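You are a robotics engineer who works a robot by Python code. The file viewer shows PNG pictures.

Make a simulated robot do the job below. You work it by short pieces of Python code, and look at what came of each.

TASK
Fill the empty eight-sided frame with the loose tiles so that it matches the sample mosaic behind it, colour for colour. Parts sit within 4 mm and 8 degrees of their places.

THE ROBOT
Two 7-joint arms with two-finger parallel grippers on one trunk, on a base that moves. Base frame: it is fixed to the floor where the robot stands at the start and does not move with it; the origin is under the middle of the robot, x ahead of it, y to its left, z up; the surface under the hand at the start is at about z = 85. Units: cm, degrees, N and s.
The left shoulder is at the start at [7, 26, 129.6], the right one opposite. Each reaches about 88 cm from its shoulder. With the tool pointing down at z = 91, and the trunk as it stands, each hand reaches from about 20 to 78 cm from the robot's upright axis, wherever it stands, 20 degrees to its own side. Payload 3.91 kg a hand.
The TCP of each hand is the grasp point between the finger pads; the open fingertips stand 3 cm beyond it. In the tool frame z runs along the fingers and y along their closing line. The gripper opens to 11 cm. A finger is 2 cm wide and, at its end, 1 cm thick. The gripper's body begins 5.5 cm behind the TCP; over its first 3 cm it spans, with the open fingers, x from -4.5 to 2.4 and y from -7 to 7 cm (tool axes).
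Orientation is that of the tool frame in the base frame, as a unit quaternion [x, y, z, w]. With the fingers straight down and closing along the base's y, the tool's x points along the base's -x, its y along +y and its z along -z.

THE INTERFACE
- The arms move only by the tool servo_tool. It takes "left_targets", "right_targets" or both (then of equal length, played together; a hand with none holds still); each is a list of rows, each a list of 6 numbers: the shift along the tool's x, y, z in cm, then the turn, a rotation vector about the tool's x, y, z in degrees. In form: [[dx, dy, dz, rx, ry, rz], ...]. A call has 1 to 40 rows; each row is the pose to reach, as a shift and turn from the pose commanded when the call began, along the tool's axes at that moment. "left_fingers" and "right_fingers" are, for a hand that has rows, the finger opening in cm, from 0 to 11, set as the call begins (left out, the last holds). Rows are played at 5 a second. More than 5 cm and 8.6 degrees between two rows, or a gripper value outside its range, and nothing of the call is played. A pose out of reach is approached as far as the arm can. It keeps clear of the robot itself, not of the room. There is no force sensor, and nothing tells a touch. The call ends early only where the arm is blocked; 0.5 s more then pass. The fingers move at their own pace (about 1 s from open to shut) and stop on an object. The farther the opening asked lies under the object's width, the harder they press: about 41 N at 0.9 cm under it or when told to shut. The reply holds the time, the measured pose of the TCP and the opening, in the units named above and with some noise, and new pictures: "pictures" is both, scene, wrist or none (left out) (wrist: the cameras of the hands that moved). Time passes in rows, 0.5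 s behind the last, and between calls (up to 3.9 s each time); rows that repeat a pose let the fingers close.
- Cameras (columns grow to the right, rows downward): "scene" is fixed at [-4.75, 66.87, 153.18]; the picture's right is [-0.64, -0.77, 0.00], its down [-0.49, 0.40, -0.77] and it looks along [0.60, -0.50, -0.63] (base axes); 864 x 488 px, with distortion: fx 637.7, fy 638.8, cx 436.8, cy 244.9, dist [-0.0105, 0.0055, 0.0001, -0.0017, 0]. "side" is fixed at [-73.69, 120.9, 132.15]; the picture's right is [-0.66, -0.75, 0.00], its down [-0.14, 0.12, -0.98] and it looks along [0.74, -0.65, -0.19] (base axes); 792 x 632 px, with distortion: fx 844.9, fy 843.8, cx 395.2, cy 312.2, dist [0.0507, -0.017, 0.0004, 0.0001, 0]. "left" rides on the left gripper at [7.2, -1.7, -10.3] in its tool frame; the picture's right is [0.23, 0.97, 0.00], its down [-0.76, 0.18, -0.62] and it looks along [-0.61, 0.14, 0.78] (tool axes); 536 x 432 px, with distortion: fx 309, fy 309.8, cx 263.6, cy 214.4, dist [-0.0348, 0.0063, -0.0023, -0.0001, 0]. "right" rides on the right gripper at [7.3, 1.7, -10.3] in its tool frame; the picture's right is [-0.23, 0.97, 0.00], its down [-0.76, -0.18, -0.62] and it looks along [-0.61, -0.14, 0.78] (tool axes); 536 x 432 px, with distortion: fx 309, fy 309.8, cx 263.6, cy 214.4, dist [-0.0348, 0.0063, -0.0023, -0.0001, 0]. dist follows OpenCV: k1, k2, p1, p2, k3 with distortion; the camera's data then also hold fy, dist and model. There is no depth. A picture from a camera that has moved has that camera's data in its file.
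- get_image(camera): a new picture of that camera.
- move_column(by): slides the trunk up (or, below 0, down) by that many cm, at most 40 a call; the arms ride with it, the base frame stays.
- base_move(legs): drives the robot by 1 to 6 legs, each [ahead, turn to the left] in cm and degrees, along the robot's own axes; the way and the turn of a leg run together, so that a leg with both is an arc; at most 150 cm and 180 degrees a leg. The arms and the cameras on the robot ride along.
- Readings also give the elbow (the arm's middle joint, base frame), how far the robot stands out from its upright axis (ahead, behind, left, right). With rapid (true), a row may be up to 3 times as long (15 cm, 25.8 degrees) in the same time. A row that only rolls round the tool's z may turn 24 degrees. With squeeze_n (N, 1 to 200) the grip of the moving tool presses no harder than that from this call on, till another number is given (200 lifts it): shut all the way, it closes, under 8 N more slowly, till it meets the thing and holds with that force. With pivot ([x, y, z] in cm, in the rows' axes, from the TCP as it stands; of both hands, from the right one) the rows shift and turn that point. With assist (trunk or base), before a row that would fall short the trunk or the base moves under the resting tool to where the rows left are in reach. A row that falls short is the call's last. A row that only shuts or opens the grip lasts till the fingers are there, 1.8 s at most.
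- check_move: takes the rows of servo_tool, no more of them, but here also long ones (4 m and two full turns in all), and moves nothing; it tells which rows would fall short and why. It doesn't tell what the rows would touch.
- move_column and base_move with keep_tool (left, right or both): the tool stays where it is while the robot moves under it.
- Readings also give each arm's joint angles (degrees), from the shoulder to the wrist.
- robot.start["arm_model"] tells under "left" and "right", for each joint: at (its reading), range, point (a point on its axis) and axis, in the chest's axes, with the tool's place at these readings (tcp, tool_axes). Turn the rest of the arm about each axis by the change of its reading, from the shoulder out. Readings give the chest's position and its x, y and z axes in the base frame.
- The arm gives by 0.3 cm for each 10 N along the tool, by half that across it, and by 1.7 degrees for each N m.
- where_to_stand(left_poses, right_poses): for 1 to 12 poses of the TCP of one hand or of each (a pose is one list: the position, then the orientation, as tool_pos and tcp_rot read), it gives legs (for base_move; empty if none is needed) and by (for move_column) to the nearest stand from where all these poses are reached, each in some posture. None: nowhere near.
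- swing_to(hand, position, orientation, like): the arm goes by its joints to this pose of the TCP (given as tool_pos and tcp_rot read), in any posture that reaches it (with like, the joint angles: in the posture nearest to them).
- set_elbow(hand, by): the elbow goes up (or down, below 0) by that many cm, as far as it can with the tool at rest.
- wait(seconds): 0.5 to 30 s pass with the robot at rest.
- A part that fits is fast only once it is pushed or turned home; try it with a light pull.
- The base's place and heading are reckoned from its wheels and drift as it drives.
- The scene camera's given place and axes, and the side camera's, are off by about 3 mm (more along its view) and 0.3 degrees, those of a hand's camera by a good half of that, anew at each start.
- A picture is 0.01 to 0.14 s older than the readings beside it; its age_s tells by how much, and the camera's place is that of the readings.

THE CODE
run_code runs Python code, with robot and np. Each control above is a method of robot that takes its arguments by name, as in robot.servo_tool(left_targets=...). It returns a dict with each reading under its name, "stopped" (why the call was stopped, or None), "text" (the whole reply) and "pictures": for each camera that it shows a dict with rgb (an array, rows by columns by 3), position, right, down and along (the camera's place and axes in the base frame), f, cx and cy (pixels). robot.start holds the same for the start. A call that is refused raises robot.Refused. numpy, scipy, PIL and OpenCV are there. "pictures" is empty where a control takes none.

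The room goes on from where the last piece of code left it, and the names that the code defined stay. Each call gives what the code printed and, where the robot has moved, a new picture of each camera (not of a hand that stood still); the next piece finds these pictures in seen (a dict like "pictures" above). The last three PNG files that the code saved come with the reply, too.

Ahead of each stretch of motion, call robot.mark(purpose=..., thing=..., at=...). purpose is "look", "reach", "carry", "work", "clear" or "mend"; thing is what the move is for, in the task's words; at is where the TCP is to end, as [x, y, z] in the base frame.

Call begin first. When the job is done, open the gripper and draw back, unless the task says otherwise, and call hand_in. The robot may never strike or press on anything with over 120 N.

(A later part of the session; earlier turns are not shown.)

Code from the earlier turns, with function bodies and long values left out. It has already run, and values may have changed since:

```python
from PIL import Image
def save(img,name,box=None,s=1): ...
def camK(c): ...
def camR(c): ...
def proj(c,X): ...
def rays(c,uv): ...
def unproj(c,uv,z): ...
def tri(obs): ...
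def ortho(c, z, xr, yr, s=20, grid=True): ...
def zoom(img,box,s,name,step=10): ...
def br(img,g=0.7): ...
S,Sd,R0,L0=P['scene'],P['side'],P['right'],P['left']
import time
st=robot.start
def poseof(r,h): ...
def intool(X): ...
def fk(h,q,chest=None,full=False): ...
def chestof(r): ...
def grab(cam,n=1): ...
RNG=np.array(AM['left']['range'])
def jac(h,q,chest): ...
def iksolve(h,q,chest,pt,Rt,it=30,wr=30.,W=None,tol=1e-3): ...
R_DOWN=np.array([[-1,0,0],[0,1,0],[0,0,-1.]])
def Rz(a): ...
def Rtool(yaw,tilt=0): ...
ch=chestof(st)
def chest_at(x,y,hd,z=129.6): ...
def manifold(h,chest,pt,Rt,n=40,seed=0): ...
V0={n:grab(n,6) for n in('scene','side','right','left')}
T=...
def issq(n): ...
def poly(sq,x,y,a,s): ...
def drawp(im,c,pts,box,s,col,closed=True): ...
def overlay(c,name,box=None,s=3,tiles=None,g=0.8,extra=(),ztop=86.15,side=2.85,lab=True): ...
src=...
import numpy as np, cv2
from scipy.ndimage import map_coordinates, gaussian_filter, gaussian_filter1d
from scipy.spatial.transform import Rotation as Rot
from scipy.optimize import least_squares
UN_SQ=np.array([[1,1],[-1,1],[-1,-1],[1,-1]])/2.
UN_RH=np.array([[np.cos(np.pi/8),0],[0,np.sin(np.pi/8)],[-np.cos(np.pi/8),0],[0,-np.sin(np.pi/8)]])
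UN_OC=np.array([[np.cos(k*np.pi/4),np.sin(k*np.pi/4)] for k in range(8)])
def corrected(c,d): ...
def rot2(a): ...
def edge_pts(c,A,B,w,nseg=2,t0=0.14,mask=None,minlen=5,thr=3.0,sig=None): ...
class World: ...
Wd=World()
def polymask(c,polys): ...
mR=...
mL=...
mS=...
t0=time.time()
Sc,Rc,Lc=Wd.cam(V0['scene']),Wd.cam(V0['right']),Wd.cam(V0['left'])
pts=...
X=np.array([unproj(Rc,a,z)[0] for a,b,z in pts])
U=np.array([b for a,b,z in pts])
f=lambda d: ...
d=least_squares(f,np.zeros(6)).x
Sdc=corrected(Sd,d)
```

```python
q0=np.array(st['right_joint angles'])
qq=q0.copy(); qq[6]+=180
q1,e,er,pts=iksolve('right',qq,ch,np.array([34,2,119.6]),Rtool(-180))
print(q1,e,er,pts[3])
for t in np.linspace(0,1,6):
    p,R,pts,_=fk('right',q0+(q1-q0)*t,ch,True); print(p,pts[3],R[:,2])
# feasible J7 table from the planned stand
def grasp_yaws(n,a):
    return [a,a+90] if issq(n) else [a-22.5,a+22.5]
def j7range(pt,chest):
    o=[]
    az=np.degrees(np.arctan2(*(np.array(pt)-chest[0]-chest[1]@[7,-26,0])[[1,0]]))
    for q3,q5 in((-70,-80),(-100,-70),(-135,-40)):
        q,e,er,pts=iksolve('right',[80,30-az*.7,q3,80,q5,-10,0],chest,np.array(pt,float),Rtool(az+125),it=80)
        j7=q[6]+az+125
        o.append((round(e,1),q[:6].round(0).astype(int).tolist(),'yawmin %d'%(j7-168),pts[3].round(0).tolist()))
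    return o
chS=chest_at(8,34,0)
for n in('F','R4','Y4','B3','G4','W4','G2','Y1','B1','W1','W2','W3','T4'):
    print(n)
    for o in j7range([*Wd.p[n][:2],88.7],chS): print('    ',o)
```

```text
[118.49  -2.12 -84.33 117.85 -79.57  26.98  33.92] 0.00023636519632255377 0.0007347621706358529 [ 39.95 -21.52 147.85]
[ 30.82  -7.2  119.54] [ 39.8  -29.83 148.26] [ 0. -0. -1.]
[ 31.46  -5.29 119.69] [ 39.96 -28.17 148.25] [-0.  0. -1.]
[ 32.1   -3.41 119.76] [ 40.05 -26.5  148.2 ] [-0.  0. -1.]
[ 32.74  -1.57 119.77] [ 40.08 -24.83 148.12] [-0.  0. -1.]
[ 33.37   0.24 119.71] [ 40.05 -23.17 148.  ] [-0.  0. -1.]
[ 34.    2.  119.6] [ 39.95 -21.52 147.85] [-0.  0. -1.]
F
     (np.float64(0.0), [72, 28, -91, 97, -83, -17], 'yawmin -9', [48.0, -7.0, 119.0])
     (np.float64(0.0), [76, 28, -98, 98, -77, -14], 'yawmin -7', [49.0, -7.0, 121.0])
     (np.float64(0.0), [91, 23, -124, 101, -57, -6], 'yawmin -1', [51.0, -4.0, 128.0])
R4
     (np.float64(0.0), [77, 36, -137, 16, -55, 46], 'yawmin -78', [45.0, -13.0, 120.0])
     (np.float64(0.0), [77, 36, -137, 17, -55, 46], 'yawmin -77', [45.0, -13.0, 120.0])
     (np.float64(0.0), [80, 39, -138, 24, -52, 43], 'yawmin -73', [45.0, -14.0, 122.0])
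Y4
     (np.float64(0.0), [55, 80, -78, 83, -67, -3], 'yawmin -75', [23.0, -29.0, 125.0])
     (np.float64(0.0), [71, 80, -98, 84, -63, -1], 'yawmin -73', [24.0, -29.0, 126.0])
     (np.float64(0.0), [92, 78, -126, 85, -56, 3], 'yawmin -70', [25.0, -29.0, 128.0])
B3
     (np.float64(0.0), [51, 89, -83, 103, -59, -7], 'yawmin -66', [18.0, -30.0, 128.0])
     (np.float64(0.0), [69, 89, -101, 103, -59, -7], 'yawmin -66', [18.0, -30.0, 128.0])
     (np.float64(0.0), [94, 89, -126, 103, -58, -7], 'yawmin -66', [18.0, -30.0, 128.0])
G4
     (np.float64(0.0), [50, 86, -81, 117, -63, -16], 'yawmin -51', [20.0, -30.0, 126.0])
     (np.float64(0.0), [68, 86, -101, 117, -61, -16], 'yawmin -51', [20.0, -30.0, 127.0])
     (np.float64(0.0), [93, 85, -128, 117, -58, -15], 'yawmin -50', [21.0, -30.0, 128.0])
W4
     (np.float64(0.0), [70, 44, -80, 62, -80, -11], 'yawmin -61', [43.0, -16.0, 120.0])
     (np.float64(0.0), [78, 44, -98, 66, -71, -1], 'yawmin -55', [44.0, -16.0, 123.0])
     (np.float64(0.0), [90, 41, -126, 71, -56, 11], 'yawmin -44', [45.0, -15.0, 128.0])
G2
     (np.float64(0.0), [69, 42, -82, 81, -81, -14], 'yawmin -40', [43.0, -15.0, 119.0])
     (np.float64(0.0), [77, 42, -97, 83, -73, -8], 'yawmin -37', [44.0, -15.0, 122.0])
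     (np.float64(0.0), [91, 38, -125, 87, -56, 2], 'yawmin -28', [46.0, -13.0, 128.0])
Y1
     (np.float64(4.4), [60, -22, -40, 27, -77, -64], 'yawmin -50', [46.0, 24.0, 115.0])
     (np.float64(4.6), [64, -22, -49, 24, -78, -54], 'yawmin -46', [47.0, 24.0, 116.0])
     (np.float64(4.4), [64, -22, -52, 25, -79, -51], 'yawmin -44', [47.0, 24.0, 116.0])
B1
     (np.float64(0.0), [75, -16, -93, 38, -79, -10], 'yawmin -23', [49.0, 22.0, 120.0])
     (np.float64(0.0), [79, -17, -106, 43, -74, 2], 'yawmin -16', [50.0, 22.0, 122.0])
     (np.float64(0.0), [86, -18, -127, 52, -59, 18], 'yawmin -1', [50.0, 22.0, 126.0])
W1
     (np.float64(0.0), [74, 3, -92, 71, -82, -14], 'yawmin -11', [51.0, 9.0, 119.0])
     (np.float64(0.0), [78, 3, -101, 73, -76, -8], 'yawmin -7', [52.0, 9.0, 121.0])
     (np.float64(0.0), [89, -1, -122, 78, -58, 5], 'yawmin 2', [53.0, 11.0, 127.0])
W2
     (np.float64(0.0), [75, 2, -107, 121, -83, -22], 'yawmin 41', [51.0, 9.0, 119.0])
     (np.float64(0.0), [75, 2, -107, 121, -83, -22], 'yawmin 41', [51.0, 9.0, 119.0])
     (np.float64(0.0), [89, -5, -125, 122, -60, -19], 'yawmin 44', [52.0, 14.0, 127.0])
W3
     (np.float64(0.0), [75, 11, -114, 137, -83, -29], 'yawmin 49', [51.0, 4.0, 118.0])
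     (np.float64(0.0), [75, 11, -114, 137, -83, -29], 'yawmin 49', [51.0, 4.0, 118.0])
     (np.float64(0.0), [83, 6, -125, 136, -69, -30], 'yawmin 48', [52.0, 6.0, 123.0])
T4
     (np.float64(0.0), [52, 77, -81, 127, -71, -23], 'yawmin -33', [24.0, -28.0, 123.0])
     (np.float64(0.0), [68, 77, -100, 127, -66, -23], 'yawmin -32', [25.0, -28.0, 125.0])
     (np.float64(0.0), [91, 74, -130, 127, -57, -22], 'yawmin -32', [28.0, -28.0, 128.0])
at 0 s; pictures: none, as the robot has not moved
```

```python
def best_posture(pt,yaw,chest,seedq=None,tilt=0,h='right'):
    pt=np.array(pt,float); Rt=Rtool(yaw,tilt)
    hd=np.degrees(np.arctan2(chest[1][1,0],chest[1][0,0]))
    az=np.degrees(np.arctan2(*(pt-chest[0]-chest[1]@[7,-26,0])[[1,0]]))
    q=np.array(seedq if seedq is not None else [80,np.clip(30-(az-hd),-15,80),-100,80,-70,-5,np.clip(97+az+50-yaw,-160,160)],float)
    q,e,er,pts=iksolve(h,q,chest,pt,Rt,it=60,tol=5e-3)
    if e>0.05: return q,-e,pts
    for k in range(25):
        p,R,J,pts=jac(h,q,chest); n=np.linalg.svd(J)[2][-1]
        def cost(q): return np.sum(np.exp(-(q-RNG[:,0])/10)+np.exp(-(RNG[:,1]-q)/10))
        c0=cost(q); stp=None
        for s_ in(4,-4):
            q2,e,er,_=iksolve(h,q+s_*n,chest,pt,Rt,it=6,tol=5e-3)
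            if e<0.05 and cost(q2)<c0-1e-4: stp=q2;break
        if stp is None: break
        q=stp
    return q,min((q-RNG[:,0]).min(),(RNG[:,1]-q).min()),fk(h,q,chest,True)[2]
tg=[('F',(56.4,14.4),25),('Fl',(56.4,21),25),('Fn',(50,14.4),25),('Ff',(63,14.6),70),('R4',None,0.5),('R4',None,45),('B4',(64.5,-27),15),('Y4',None,45),('B3',None,17),('G4',None,3),('T4',None,29),('G1',None,75),('R1',None,114),('W3',None,107),('W2',None,55),('Y1',(62.3,48.7),70),('B1',None,51),('W1',None,4),('G2',None,0)]
for hd,z in((5,129.6),(10,129.6),(15,129.6),(10,124)):
    b=np.array([20,11.5])-(Rz(hd)@[7,-26,0])[:2]; chS=chest_at(*b,hd,z); print('stand',b,hd,z)
    for n,xy,yaw in tg:
        q,m,pts=best_posture([*(xy or Wd.p[n][:2]),88.7],yaw,chS)
        print('  ',n,yaw,'m=%.0f'%m,q.round(0),pts[3].round(0))
```

```text
stand [10.76 36.79] 5 129.6
   F 25 m=22 [  87.   36. -119.  113.  -62.  -13.  143.] [ 54.  -6. 127.]
   Fl 25 m=20 [  87.   26. -119.  110.  -62.  -12.  152.] [ 56.   0. 127.]
   Fn 25 m=18 [  87.   36. -123.  125.  -62.  -21.  154.] [ 53.  -6. 126.]
   Ff 70 m=23 [  88.   33. -119.   98.  -61.   -6.   89.] [ 55.  -4. 127.]
   R4 0.5 m=24 [  79.   54. -123.   33.  -58.   30.   84.] [ 46. -16. 123.]
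   R4 45 m=24 [  79.   54. -123.   33.  -58.   30.   39.] [ 46. -16. 123.]
   B4 15 m=23 [  81.   58. -117.   45.  -61.   20.   74.] [ 45. -17. 125.]
   Y4 45 m=30 [ -1.  91. -35.  86. -54.   4.  46.] [ 26. -26. 129.]
   B3 17 m=40 [  8. 101. -62. 104. -35.   0.  84.] [ 24. -26. 135.]
   G4 3 m=26 [  5. 100. -57. 118. -38. -12. 108.] [ 25. -26. 134.]
   T4 29 m=15 [ -5.  91. -37. 129. -54. -23.  97.] [ 26. -26. 128.]
   G1 75 m=1 [  79.   59. -126.  143.  -64.  -38.   97.] [ 44. -18. 124.]
   R1 114 m=-1 [  89.   26. -146.  143.  -48.  -42.   82.] [ 56.  -0. 126.]
   W3 107 m=-1 [  88.   -1. -146.  143.  -49.  -42.  116.] [ 57.  17. 126.]
   W2 55 m=4 [  86.   -1. -127.  133.  -63.  -28.  168.] [ 57.  18. 125.]
   Y1 70 m=5 [  84.  -18. -118.   55.  -65.    9.  102.] [ 53.  29. 124.]
   B1 51 m=20 [  87.   -3. -119.   75.  -62.    4.  124.] [ 57.  20. 126.]
   W1 4 m=4 [  81.   15. -105.   92.  -73.  -10.  168.] [ 57.   8. 123.]
   G2 0 m=22 [  86.   54. -115.   96.  -62.   -5.  137.] [ 47. -15. 127.]
stand [ 8.59 35.89] 10 129.6
   F 25 m=22 [  87.   41. -119.  113.  -62.  -13.  143.] [ 54.  -6. 127.]
   Fl 25 m=20 [  87.   31. -119.  110.  -62.  -12.  152.] [ 56.   0. 127.]
   Fn 25 m=18 [  85.   42. -120.  125.  -64.  -21.  154.] [ 53.  -6. 126.]
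   Ff 70 m=23 [  88.   38. -119.   98.  -61.   -6.   89.] [ 55.  -4. 127.]
   R4 0.5 m=25 [  77.   59. -120.   33.  -59.   29.   83.] [ 46. -16. 123.]
   R4 45 m=25 [  77.   59. -120.   33.  -59.   29.   39.] [ 46. -16. 123.]
   B4 15 m=24 [  80.   63. -117.   46.  -60.   21.   75.] [ 45. -17. 125.]
   Y4 45 m=44 [ -6.  98. -45.  88. -40.  10.  54.] [ 29. -25. 132.]
   B3 17 m=40 [ 13. 104. -74. 104. -29.   1.  87.] [ 26. -26. 136.]
   G4 3 m=26 [ 13. 102. -70. 118. -33. -12. 109.] [ 26. -26. 135.]
   T4 29 m=15 [ -6.  97. -45. 129. -43. -23.  97.] [ 29. -25. 132.]
   G1 75 m=1 [  77.   64. -123.  143.  -64.  -38.   97.] [ 44. -18. 124.]
   R1 114 m=-1 [  89.   31. -146.  143.  -48.  -42.   82.] [ 56.  -0. 127.]
   W3 107 m=-1 [  89.    4. -146.  143.  -49.  -42.  116.] [ 57.  17. 126.]
   W2 55 m=4 [  86.    5. -127.  133.  -64.  -28.  168.] [ 57.  18. 125.]
   Y1 70 m=10 [  85.  -13. -120.   56.  -63.   11.  103.] [ 53.  29. 125.]
   B1 51 m=22 [  87.    2. -118.   75.  -62.    4.  124.] [ 57.  20. 126.]
   W1 4 m=4 [  81.   20. -105.   92.  -72.  -10.  168.] [ 57.   8. 123.]
   G2 0 m=22 [  86.   59. -115.   96.  -62.   -5.  137.] [ 47. -15. 127.]
stand [ 6.51 34.8 ] 15 129.6
   F 25 m=22 [  87.   46. -119.  113.  -62.  -13.  143.] [ 54.  -6. 127.]
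   Fl 25 m=20 [  87.   36. -119.  110.  -62.  -12.  152.] [ 56.   1. 127.]
   Fn 25 m=18 [  85.   47. -120.  125.  -63.  -21.  154.] [ 53.  -6. 126.]
   Ff 70 m=23 [  88.   43. -118.   98.  -61.   -6.   89.] [ 55.  -4. 127.]
   R4 0.5 m=26 [  76.   64. -120.   34.  -58.   30.   85.] [ 46. -16. 124.]
   R4 45 m=26 [  76.   64. -120.   34.  -58.   30.   40.] [ 46. -16. 124.]
   B4 15 m=24 [  78.   68. -114.   46.  -60.   20.   74.] [ 45. -17. 125.]
   Y4 45 m=46 [  4. 101. -62.  89. -32.  12.  59.] [ 31. -25. 134.]
   B3 17 m=40 [ 12. 106. -81. 104. -21.   2.  90.] [ 29. -25. 137.]
   G4 3 m=26 [ 18. 105. -81. 118. -28. -11. 111.] [ 28. -25. 136.]
   T4 29 m=15 [  4.  99. -61. 129. -37. -23.  98.] [ 31. -25. 133.]
   G1 75 m=1 [  76.   68. -122.  143.  -63.  -38.   97.] [ 44. -17. 124.]
   R1 114 m=-1 [  89.   36. -146.  143.  -48.  -42.   82.] [ 56.  -0. 127.]
   W3 107 m=-1 [  89.    9. -146.  143.  -49.  -42.  116.] [ 57.  17. 126.]
   W2 55 m=4 [  86.   10. -126.  133.  -64.  -28.  168.] [ 57.  17. 125.]
   Y1 70 m=15 [  85.   -8. -119.   56.  -63.   11.  103.] [ 53.  29. 125.]
   B1 51 m=24 [  88.    6. -121.   75.  -60.    6.  125.] [ 57.  20. 127.]
   W1 4 m=4 [  80.   25. -104.   92.  -72.   -9.  168.] [ 57.   8. 123.]
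   G2 0 m=23 [  86.   64. -116.   96.  -61.   -5.  137.] [ 47. -15. 127.]
stand [ 8.59 35.89] 10 124
   F 25 m=20 [  97.   42. -122.  119.  -64.   -8.  149.] [ 54.  -6. 126.]
   Fl 25 m=15 [  97.   31. -121.  116.  -62.   -7.  157.] [ 56.   0. 126.]
   Fn 25 m=12 [  98.   41. -126.  132.  -63.  -15.  160.] [ 54.  -6. 126.]
   Ff 70 m=22 [  97.   39. -122.  104.  -62.   -1.   94.] [ 54.  -4. 126.]
   R4 0.5 m=18 [  89.   63. -123.   40.  -66.   25.   82.] [ 45. -17. 122.]
   R4 45 m=18 [  89.   63. -123.   40.  -66.   25.   37.] [ 45. -17. 122.]
   B4 15 m=17 [  91.   66. -121.   52.  -67.   18.   74.] [ 43. -18. 123.]
   Y4 45 m=41 [  0. 106. -50.  93. -40.  13.  57.] [ 28. -25. 132.]
   B3 17 m=35 [ 20. 111. -74. 109. -35.   4.  87.] [ 24. -25. 134.]
   G4 3 m=20 [ 16. 110. -68. 124. -37.  -8. 112.] [ 25. -25. 134.]
   T4 29 m=9 [ -9. 108. -42. 135. -39. -18. 102.] [ 30. -24. 133.]
   G1 75 m=-3 [ 103.   61. -146.  143.  -54.  -27.   93.] [ 45. -17. 126.]
   R1 114 m=-4 [  99.   33. -146.  143.  -47.  -29.   79.] [ 56.  -2. 127.]
   W3 107 m=-4 [ 100.    3. -146.  143.  -41.  -29.  112.] [ 57.  18. 128.]
   W2 55 m=-0 [ 110.  -11. -146.  140.  -31.  -24.  171.] [ 53.  26. 134.]
   Y1 70 m=11 [  93.  -12. -120.   64.  -63.   16.  109.] [ 54.  28. 124.]
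   B1 51 m=23 [  95.    2. -120.   81.  -61.    9.  129.] [ 57.  19. 126.]
   W1 4 m=-1 [  88.   20. -105.   98.  -75.   -4.  173.] [ 58.   8. 122.]
   G2 0 m=18 [  97.   60. -119.  102.  -66.   -1.  140.] [ 46. -16. 125.]
at 0 s; pictures: none, as the robot has not moved
```

```python
def quat(R): return Rot.from_matrix(R).as_quat().tolist()
LOG=[]
def rd(r): return {k:v for k,v in r.items() if k not in('pictures','text')}
robot.mark(purpose='look',thing='room between base and wall',at=[34,2,119.6])
r=robot.swing_to(hand='right',position=[34,2,119.6],orientation=quat(Rtool(-180)),like=q1.tolist())
LOG.append(rd(r)); print(r['text'])
```

```text
t: 3.6
left_tool_pos: [53.14, 29.09, 114.33]
left_tcp_rot: [0.0, 1.0, 0.001, -0.001]
left_opening: 10.97
left_joint angles: [114.6, 36.8, -108.3, 100.0, -83.6, 18.6, 151.1]
left_elbow: [36.36, 46.38, 142.33]
right_tool_pos: [34.17, 1.85, 119.7]
right_tcp_rot: [1.0, 0.001, 0.0, -0.003]
right_opening: 11.0
right_joint angles: [123.8, -1.5, -90.7, 118.8, -70.5, 28.3, 35.1]
right_elbow: [38.21, -21.89, 150.47]
trunk travel left (down, up): [-80.6, 13.4]
robot x, y, heading: [0.17, 0.16, -0.1]
stands out: [58.4, 28.4, 54.0, 32.3]
chest position: [-0.01, 0.05, 129.64]
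chest axes: [[1.0, 0.0, -0.0002], [0.0, 1.0, -0.0002], [0.0002, 0.0002, 1.0]]
at 4 s; pictures: scene, right, side
```

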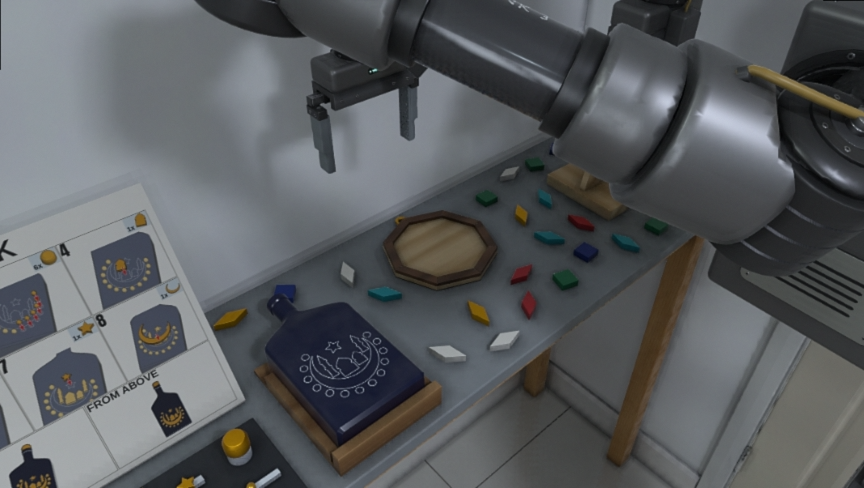

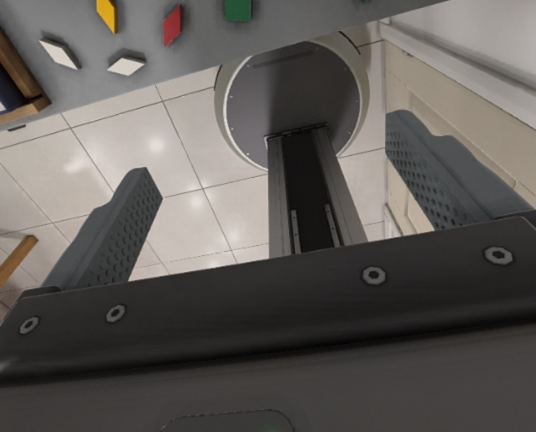

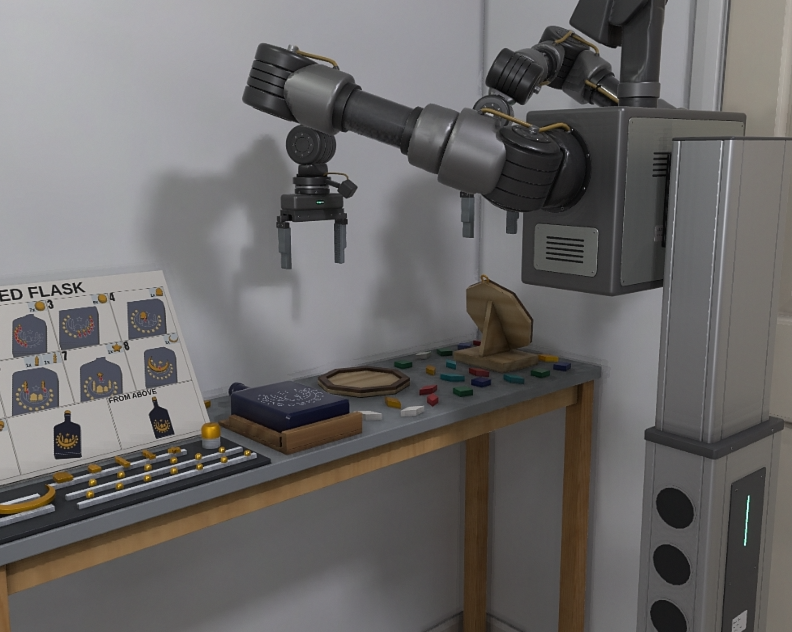

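```python
vR1=grab('right',4); vR1['cam']='right'
vS1=grab('scene',6); vS1['cam']='scene'
zoom(br(vS1['rgb'],0.6),(590,0,720,70),10,'a.png',10)
Wd.add(vR1,['W2','W3','Y2','R1','G1'],mR)
Wd.p['W2'][:]=[38.7,28.3,29]
for w in (3,2.5,2,1.5):
    ns=[Wd.measure(v,w) for v in Wd.views]; Wd.solve(list(Wd.p),it=2)
print(ns,[round(1.48*np.median(np.abs(Wd.vres(v,Wd.p))),2) for v in Wd.views])
for k in ('W2','W3','F','fr','fz','zt','h','s','m_right','m_left','v_0','v_3'): print(k,Wd.p[k],Wd.sd[k])
Wd.show(vR1,'b.png',(0,0,536,280),3)
c=Wd.cam(vR1)
for z in (5,20,30): print(z,unproj(c,[[215,95],[370,90],[262,168],[345,150]],z)[:,:2].ravel())
print(unproj(c,[[30,238],[0,275],[385,100],[385,230]],0))
```

```text
[155, 48, 211, 34] [np.float64(0.17), np.float64(0.13), np.float64(0.16), np.float64(0.16)]
W2 [38.69 28.24 33.34] [0.07 0.1  0.61]
W3 [35.31 20.45 84.18] [0.05 0.08 0.49]
F [56.71 14.37  2.35] [0.09 0.08 0.34]
fr [7.76 9.55] [0.03 0.03]
fz [86.44 85.8 ] [0.15 0.5 ]
zt [85.1] [0.15]
h [1.15] [0.01]
s [2.86 2.9 ] [0.02 0.01]
m_right [-0.07  0.1   0.37 -0.15  0.03  0.16] [0.07 0.1  0.1  0.1  0.09 0.09]
m_left [-0.03  0.13 -0.05 -0.08 -0.08 -0.24] [0.11 0.12 0.11 0.14 0.12 0.11]
v_0 [-0.   -0.    0.    0.   -0.01  0.03] [0.03 0.03 0.03 0.06 0.06 0.05]
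v_3 [-0.    0.    0.01 -0.02  0.01 -0.01] [0.03 0.03 0.03 0.06 0.06 0.06]
5 [  6.59  28.33  -5.27 -31.76 -29.92  17.78 -29.32 -20.32]
20 [ 10.73  24.95   0.3  -27.92 -21.38  15.67 -20.85 -17.85]
30 [ 13.49  22.69   4.01 -25.35 -15.69  14.26 -15.21 -16.21]
[[-47.45 162.25   0.  ]
 [-72.   206.22   0.  ]
 [-12.67 -39.11   0.  ]
 [-87.36 -40.04   0.  ]]
at 4 s; pictures: a.png, b.png
```

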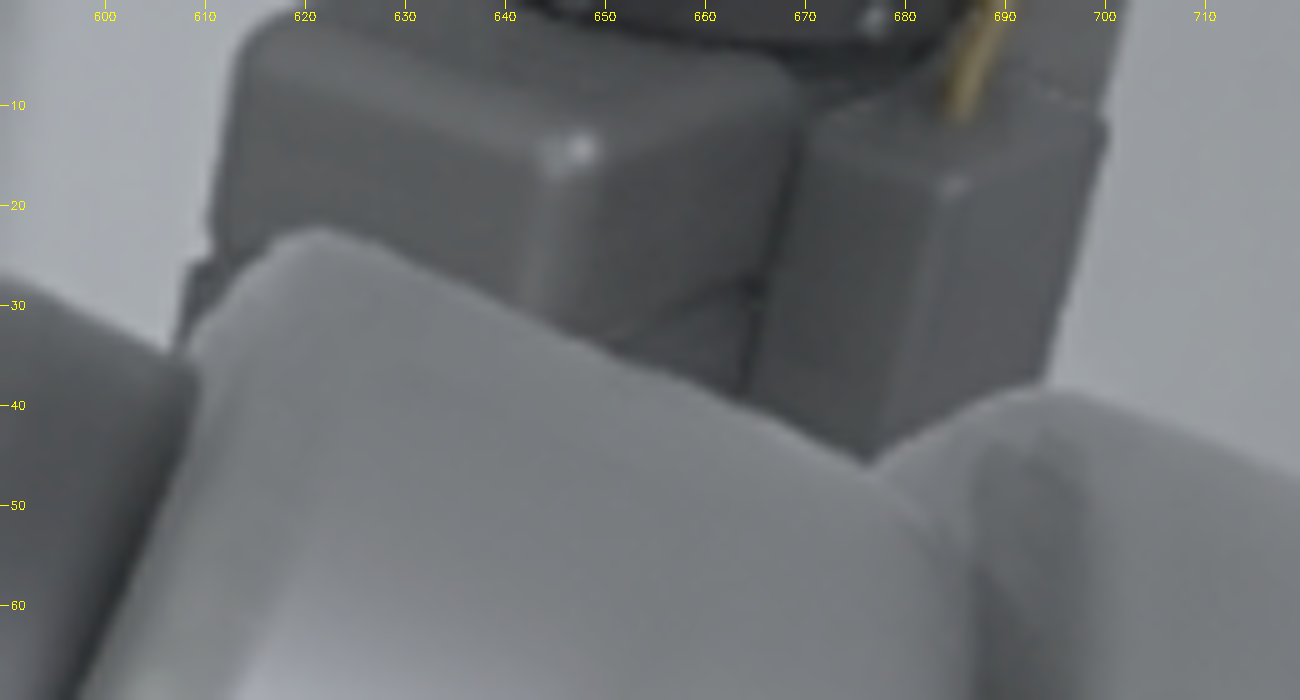

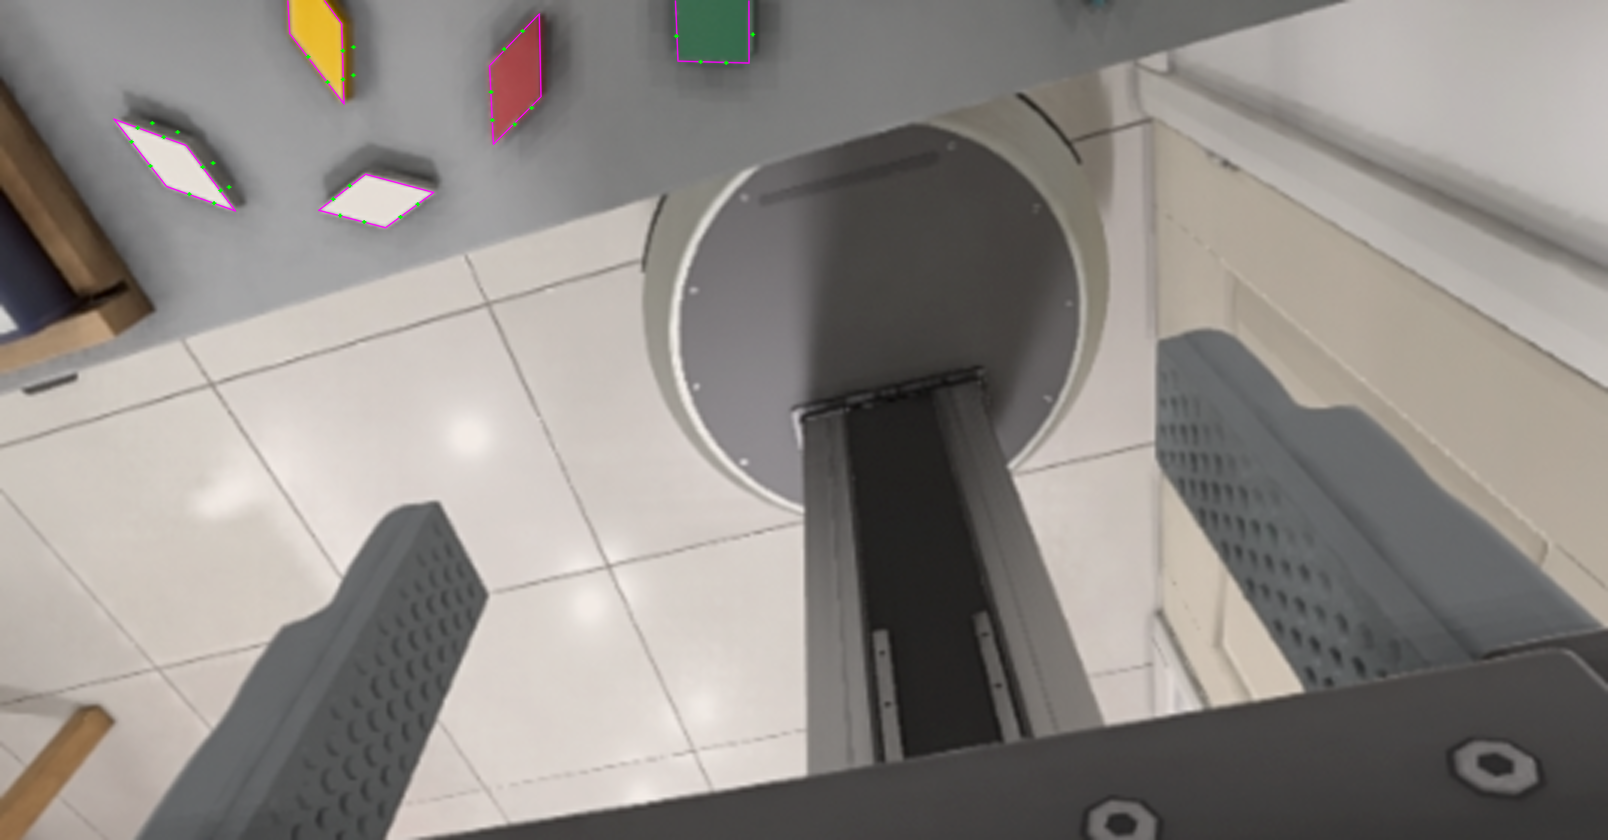

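```python
tgt=np.array([6.1,35.5]); cur=np.array(r['robot x, y, heading'][:2]); hd=r['robot x, y, heading'][2]
d=tgt-cur; a=np.degrees(np.arctan2(d[1],d[0]))
legs=[[0,float(a-hd)],[float(np.linalg.norm(d)),0],[0,float(10-a)]]
print(legs)
robot.mark(purpose='reach',thing='loose tiles',at=[39.4,43.1,119.7])
r=robot.base_move(legs=legs)
LOG.append(rd(r)); print(r['text'])
```

```text
[[0, 80.57459121342629], [35.83406898469668, 0], [0, -70.4745912134263]]
t: 12.8
left_tool_pos: [51.65, 73.11, 114.26]
left_tcp_rot: [-0.098, 0.995, 0.0, 0.0]
left_opening: 10.97
left_joint angles: [114.5, 36.9, -108.1, 100.1, -83.7, 18.6, 151.1]
left_elbow: [31.71, 86.73, 142.09]
right_tool_pos: [38.19, 42.71, 119.63]
right_tcp_rot: [0.995, 0.096, -0.001, -0.001]
right_opening: 11.0
right_joint angles: [123.9, -1.7, -90.6, 118.6, -70.7, 28.5, 35.3]
right_elbow: [46.98, 20.26, 150.71]
trunk travel left (down, up): [-80.7, 13.3]
robot x, y, heading: [5.41, 34.07, 11.1]
stands out: [58.4, 28.4, 54.0, 32.3]
chest position: [5.25, 34.17, 129.64]
chest axes: [[0.9808, 0.195, -0.0002], [-0.195, 0.9808, 0.0003], [0.0003, -0.0002, 1.0]]
at 13 s; pictures: scene, right, left, side
```

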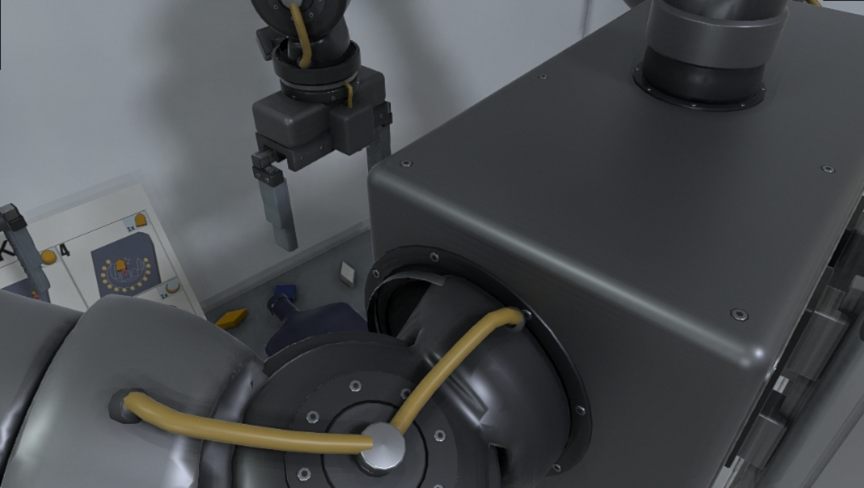

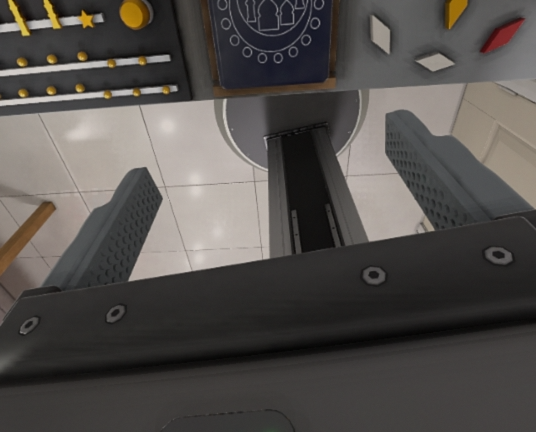

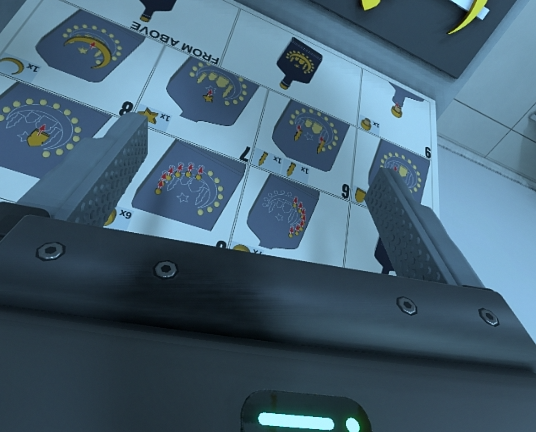

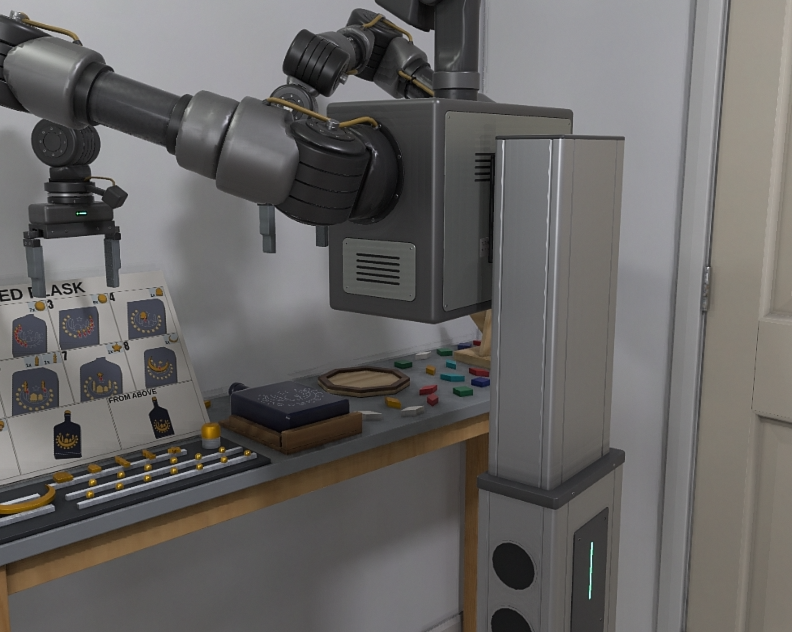

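```python
vR2=grab('right',4); vR2['cam']='right'
vS2=grab('scene',4); vS2['cam']='scene'
Wd.add(vR2,['W2','W3','Y2','R1'],mR)
Wd.show(vR2,'a.png',(300,0,536,130),6)
zoom(br(vS2['rgb'],0.7),(230,0,420,270),5,'b.png',10)
```

```text
at 13 s; pictures: a.png, b.png
```

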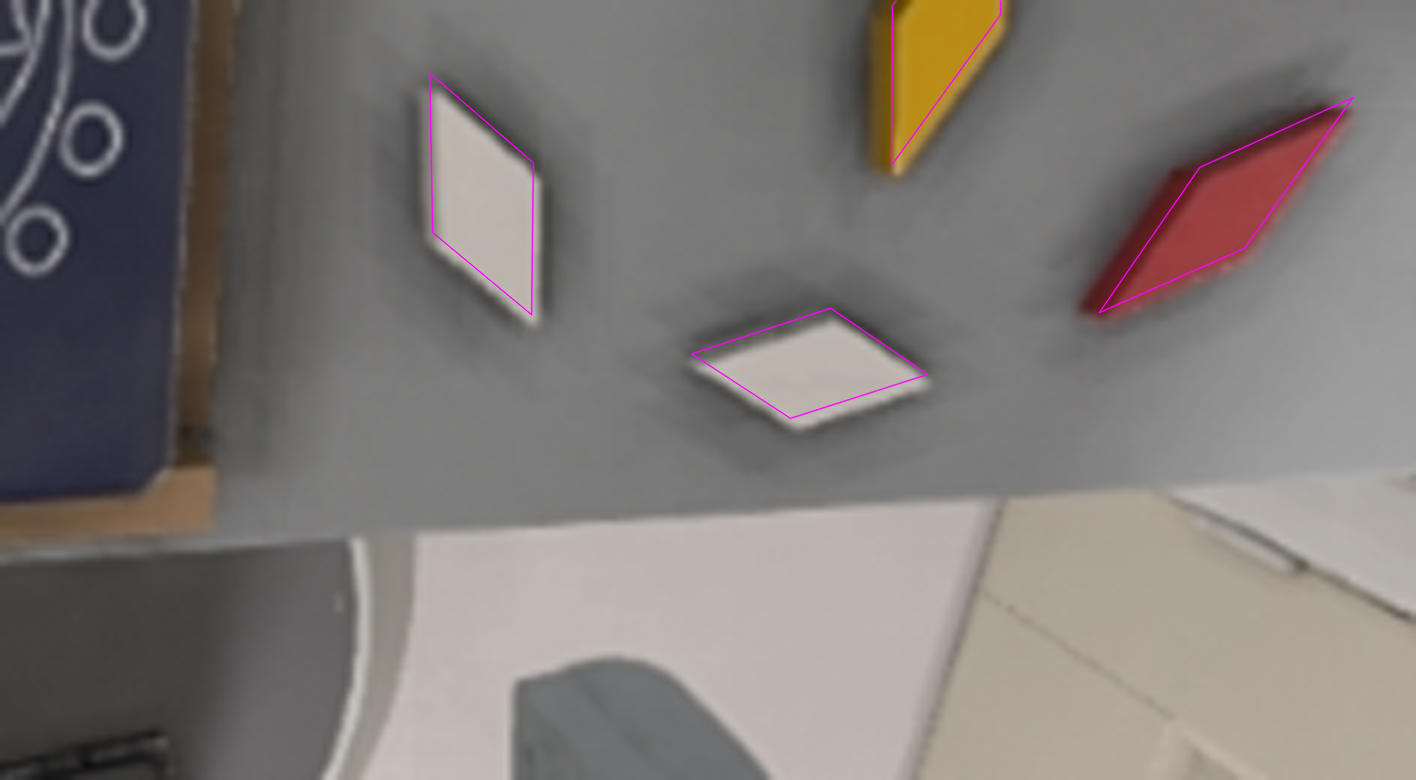

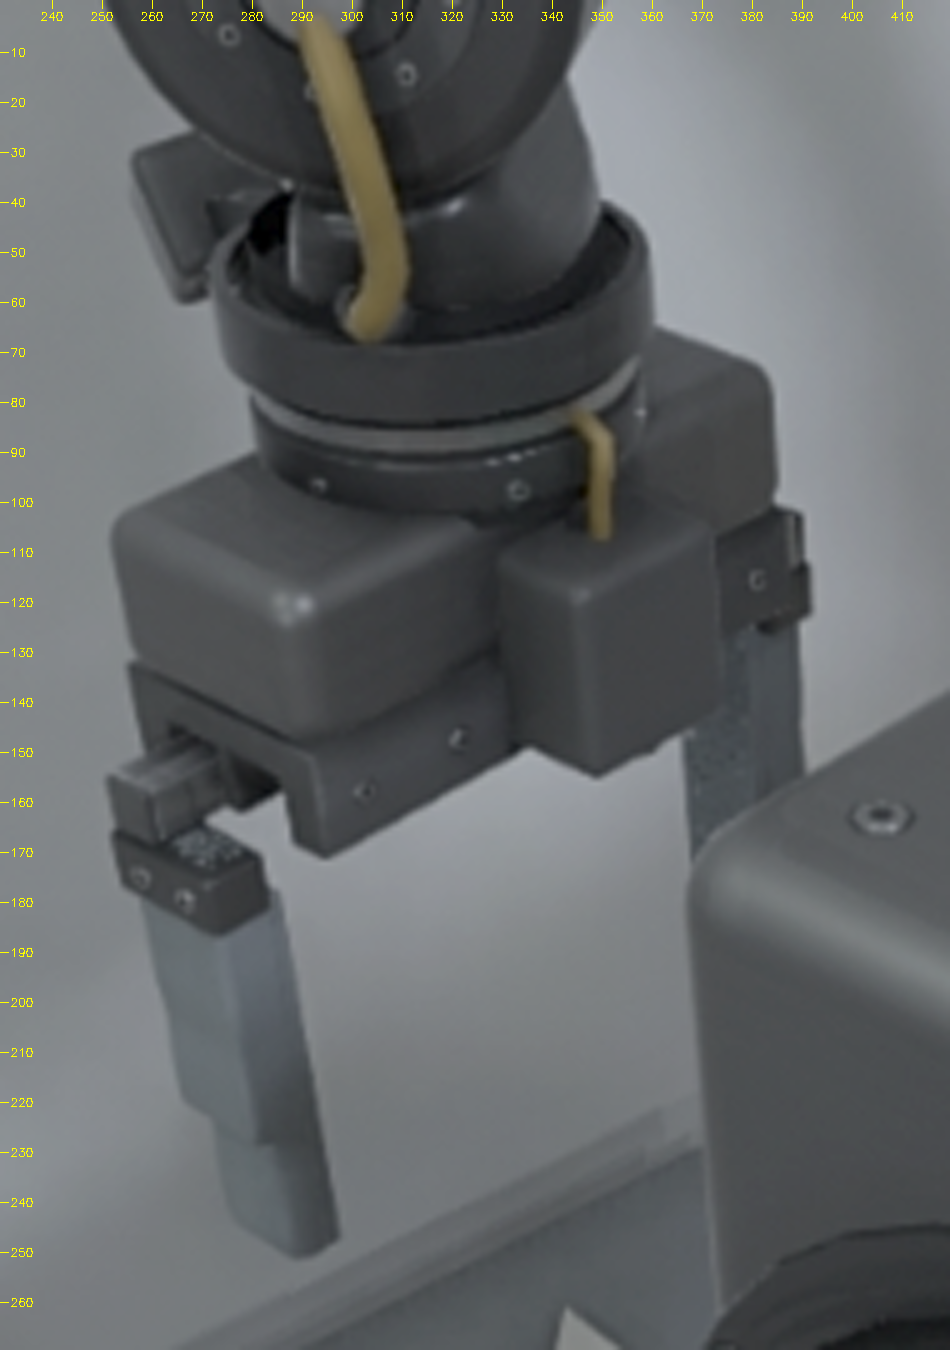

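```python
Wd.set('sh',[0,0,0,0],[0.6,0.6,1.0,0.03])
for v in Wd.views[:4]: v['shift']='sh'
for k in list(T)+['F']: Wd.prior[k]=(Wd.p[k].copy(),np.array([2,2,20.]))
for w in (3.5,2.5,2,1.5):
    ns=[Wd.measure(v,w if v is vR2 else 1.5) for v in Wd.views]; Wd.solve(list(Wd.p),it=2)
for k in ('sh','F','m_right'): print(k,Wd.p[k],Wd.sd[k])
pR,RR=poseof(r,'right')
vS2['shift']='sh'; cS=Wd.cam(vS2)
def boxlines(p,R,x,y,z):
    L=[]
    for zz in z: L.append([[x[0],y[0],zz],[x[1],y[0],zz],[x[1],y[1],zz],[x[0],y[1],zz]])
    for xx in x:
        for yy in y: L.append([[xx,yy,z[0]],[xx,yy,z[1]]])
    return [np.array(l)@R.T+p for l in L]
ex=boxlines(pR,RR,(-2.35,2.35),(-5.7,5.7),(-10.2,-5.5))+boxlines(pR,RR,(-4.5,-2.35),(-1.7,1.7),(-9.7,-5.5))+boxlines(pR,RR,(-1,1),(-6.5,-5.5),(0,3))+boxlines(pR,RR,(-1.2,1.2),(-7,-5.5),(-5.5,-4.3))
th=np.linspace(0,2*np.pi,30); ex.append(np.c_[3.6*np.cos(th),3.6*np.sin(th),np.full(30,-13.6)]@RR.T+pR)
Wd.show(vS2,'b.png',(230,0,420,270),5,objs=[],g=0.7,extra=ex)
vD2=grab('side',4); vD2['cam']='side'; vD2['shift']='sh'
pL,RL=poseof(r,'left')
ex=boxlines(pL,RL,(-2.35,2.35),(-5.7,5.7),(-10.2,-5.5))+boxlines(pL,RL,(-1,1),(5.5,6.5),(0,3))+boxlines(pL,RL,(-1,1),(-6.5,-5.5),(0,3))
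cl=r['pictures'].get('left') or seen['left']
ex+=boxlines(cl['position'],camR(cl).T,(-1.5,1.5),(-1.3,1.3),(-2.5,0))
ex.append(np.c_[3.6*np.cos(th),3.6*np.sin(th),np.full(30,-13.6)]@RL.T+pL)
Wd.show(vD2,'c.png',(0,90,160,310),6,objs=[],g=0.7,extra=ex)
```

```text
sh [-0.19 -0.16  0.29 -0.01] [0.11 0.15 0.17 0.03]
F [56.47 14.27  2.46] [0.11 0.12 0.37]
m_right [-0.08  0.1   0.36 -0.15  0.06  0.16] [0.06 0.1  0.1  0.1  0.09 0.09]
at 13 s; pictures: b.png, c.png
```

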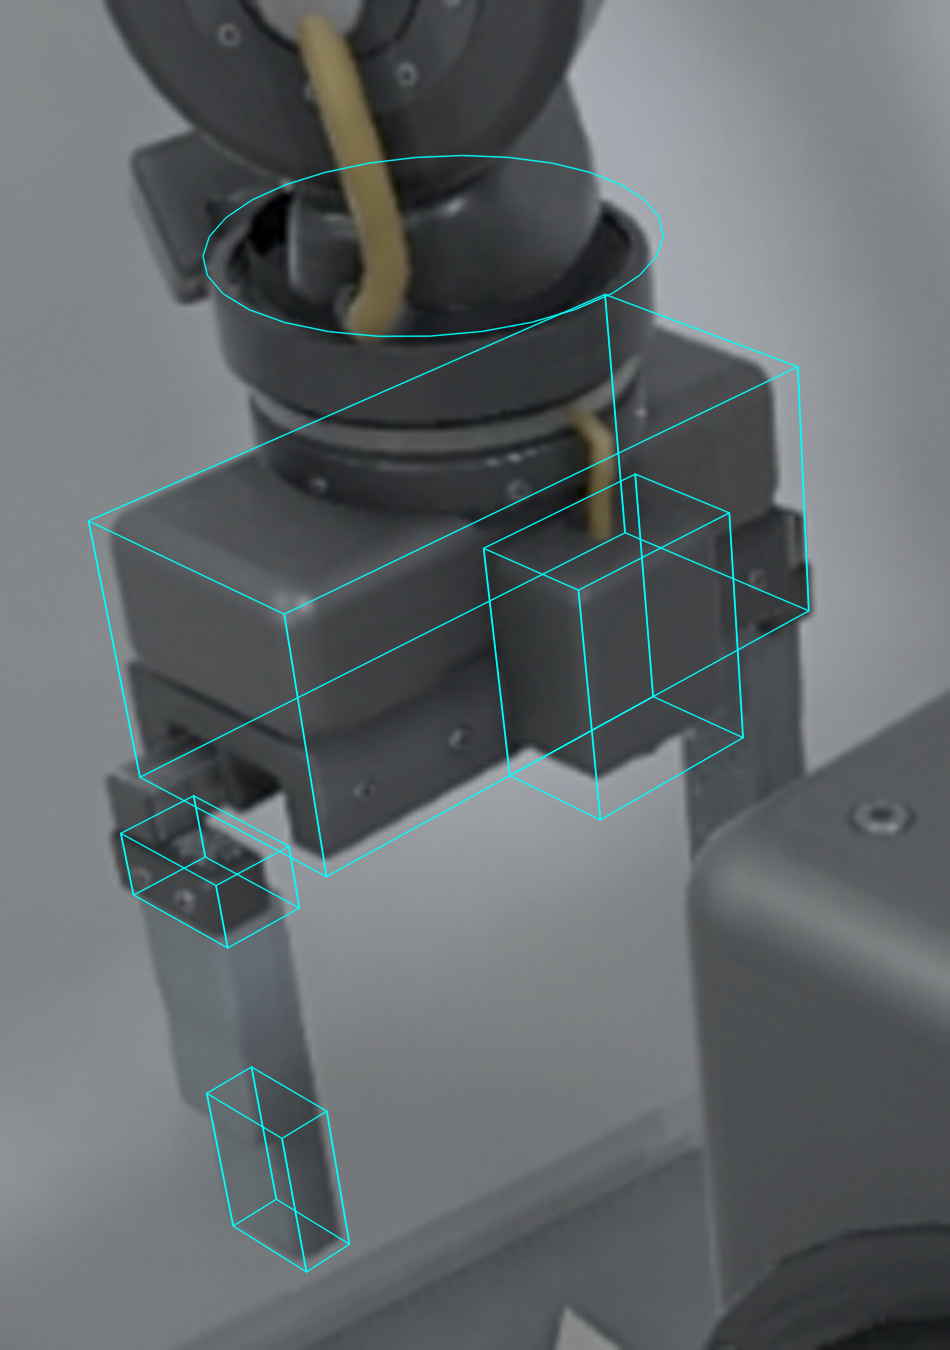

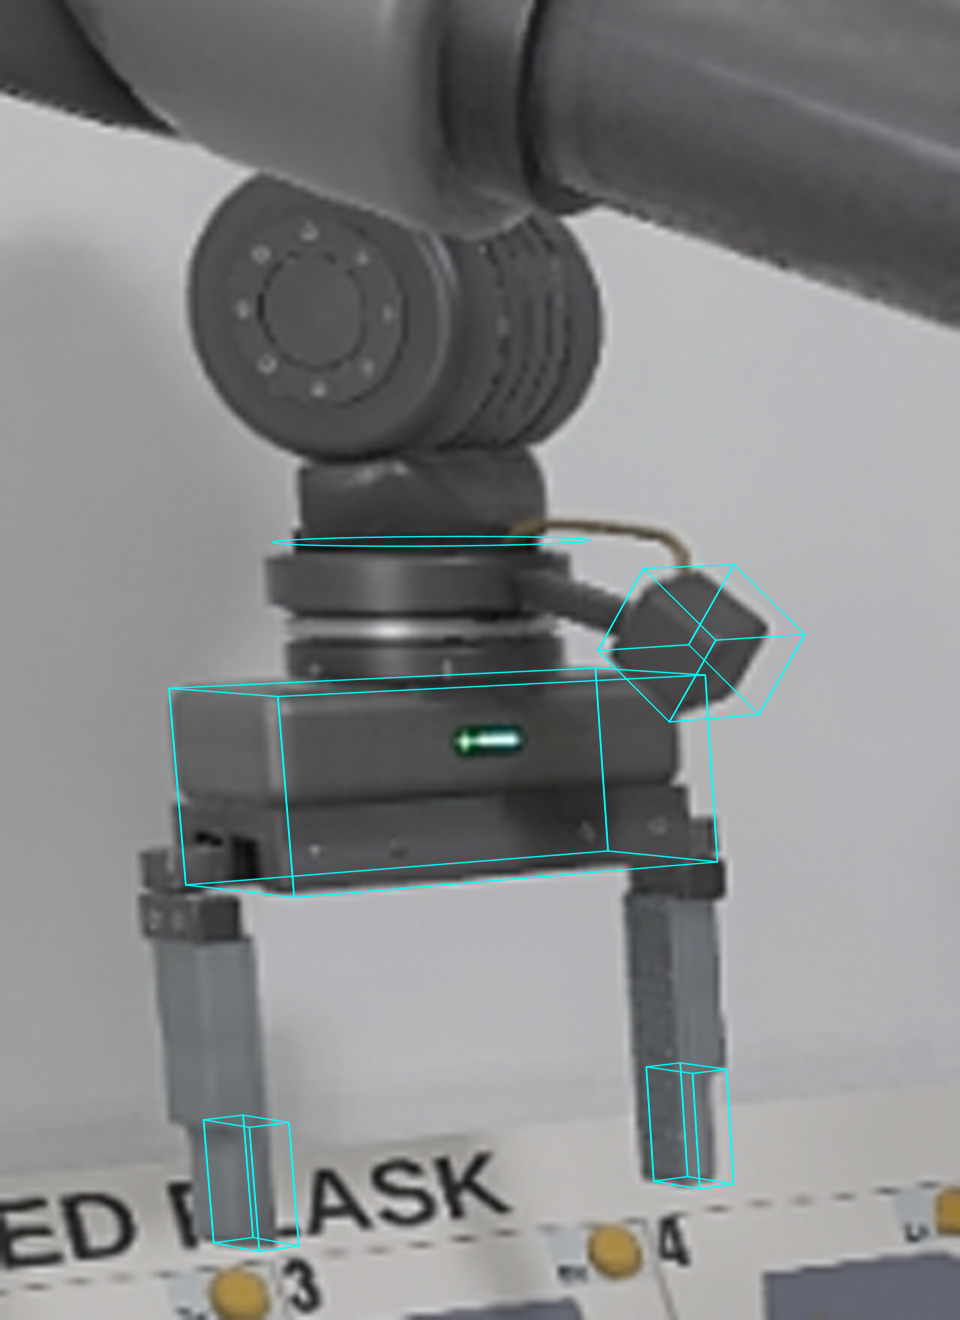

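```python
def Rt3(yaw,tilt=0,roll=0): return Rz(yaw)@R_DOWN@Rot.from_euler('y',tilt,degrees=True).as_matrix()@Rot.from_euler('x',roll,degrees=True).as_matrix()
def mkpath(wps,blend=6.,vmax=4.6,wmax=8.0,acc=1.8,vend=None):
    """wps: rows [x,y,z,yaw,tilt,roll]; rounded corners, eased speed; returns poses, one a row"""
    W_=np.array([list(w)+[0]*(6-len(w)) for w in wps],float)
    sc=np.array([1,1,1]+[vmax/wmax]*3)
    def ln(d): d=d*sc; return np.maximum(np.linalg.norm(d[...,:3],axis=-1),np.linalg.norm(d[...,3:],axis=-1))
    bl=np.broadcast_to(blend,(max(len(W_)-2,0),)) if len(W_)>2 else []
    pts=[W_[0]]
    for i in range(1,len(W_)-1):
        a,b,c=W_[i-1],W_[i],W_[i+1]
        la,lc=ln(b-a),ln(c-b)
        A=b+(a-b)*min(bl[i-1]/max(la,1e-6),0.5 if i>1 else 0.8); C=b+(c-b)*min(bl[i-1]/max(lc,1e-6),0.5 if i<len(W_)-2 else 0.8)
        pts+=list(np.linspace(pts[-1],A,30)[1:])
        t=np.linspace(0,1,30)[1:,None]; pts+=list((1-t)**2*A+2*t*(1-t)*b+t*t*C)
    pts+=list(np.linspace(pts[-1],W_[-1],30)[1:]); pts=np.array(pts)
    s=np.r_[0,np.cumsum(ln(np.diff(pts,axis=0))+1e-9)]; L=s[-1]
    g=np.linspace(0,L,2000); gm=(g[1:]+g[:-1])/2
    aend=vend or acc
    v=np.minimum(vmax,np.minimum(np.sqrt(2*acc*gm),np.sqrt(2*aend*(L-gm))))
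    tt=np.r_[0,np.cumsum(np.diff(g)/v)]; n=max(1,int(np.ceil(tt[-1])))
    ss=np.interp(np.arange(1,n+1)*tt[-1]/n,tt,g)
    return np.stack([np.interp(ss,s,pts[:,k]) for k in range(6)],1)
def torows(c0,poses):
    R0_=Rt3(*c0[3:]); out=[]
    for p in poses: out.append(np.r_[(p[:3]-c0[:3])@R0_,np.degrees(Rot.from_matrix(R0_.T@Rt3(*p[3:])).as_rotvec())].round(4).tolist())
    return out
def pose6(p,R,yawnear):
    M=R_DOWN@R  # = Rz(-yaw) Ry(tilt) Rx(roll)
    a,t,ro=Rot.from_matrix(M).as_euler('ZYX',degrees=True); yaw=-a
    yaw+=360*np.round((yawnear-yaw)/360)
    return np.r_[p,yaw,t,ro]
_c=st['pictures']['right']; _p,_R=np.array(st['right_tool_pos']),Rot.from_quat(st['right_tcp_rot']).as_matrix()
# camera axes in the tool frame, averaged over the views so far
Ms=[camR(v)@poseof(rr,'right')[1] for v,rr in((V0['right'],st),(vR1,LOG[0]),(vR2,LOG[1]))]
M_CT=Rot.from_matrix(np.array(Ms)).mean().as_matrix(); print(np.round(M_CT,4))
print([ (v['position']-poseof(rr,'right')[0])@poseof(rr,'right')[1] for v,rr in((V0['right'],st),(vR1,LOG[0]),(vR2,LOG[1]))])
cur=pose6(*poseof(r,'right'),190); print(cur)
def simq(q,chest,poses,show=True):
    Q=[]
    for p in poses:
        q,e,er,pts=iksolve('right',q,chest,p[:3],Rt3(*p[3:]),it=15); Q.append(np.r_[q,e,pts[3]])
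    Q=np.array(Q)
    if show: print('min',Q.min(0).round(0),'\nmax',Q.max(0).round(1),'\nend',Q[-1].round(0))
    return Q
p1=mkpath([cur,[49,10,112,115]]); p2=mkpath([[49,10,112,115],[43,-24,112,45]])
print(len(p1),len(p2))
Q=simq(r['right_joint angles'],chestof(r),np.r_[p1,p2])
print(robot.check_move(right_targets=torows(cur,np.r_[p1,p2]))['text'])
```

```text
[[-0.23  0.97 -0.  ]
 [-0.76 -0.18 -0.62]
 [-0.61 -0.14  0.78]]
[array([  7.13,   1.74, -10.36]), array([  7.18,   1.71, -10.28]), array([  7.32,   1.75, -10.32])]
[ 38.19  42.71 119.63 191.02  -0.1    0.13]
12 12
min [ 118.   -1. -146.   90.  -83.    7.   37.    0.   31.  -25.  133.] 
max [151.8  82.1 -90.7 140.9 -70.8  28.2  77.8  13.6  50.4  19.5 150.5] 
end [ 138.   82. -146.   90.  -83.    8.   61.   14.   31.  -25.  133.]
right hand would fall short: row 18, 19, 20, 21, 22, 23, 24 (row 18: joint 3, 5 at its end (1 is at the shoulder); short by 2.2 cm and 4.0 degrees; another posture of the arm reaches the last pose; with assist the robot looks for a place from which the rows are in reach)
at 13 s; pictures: scene, side
```

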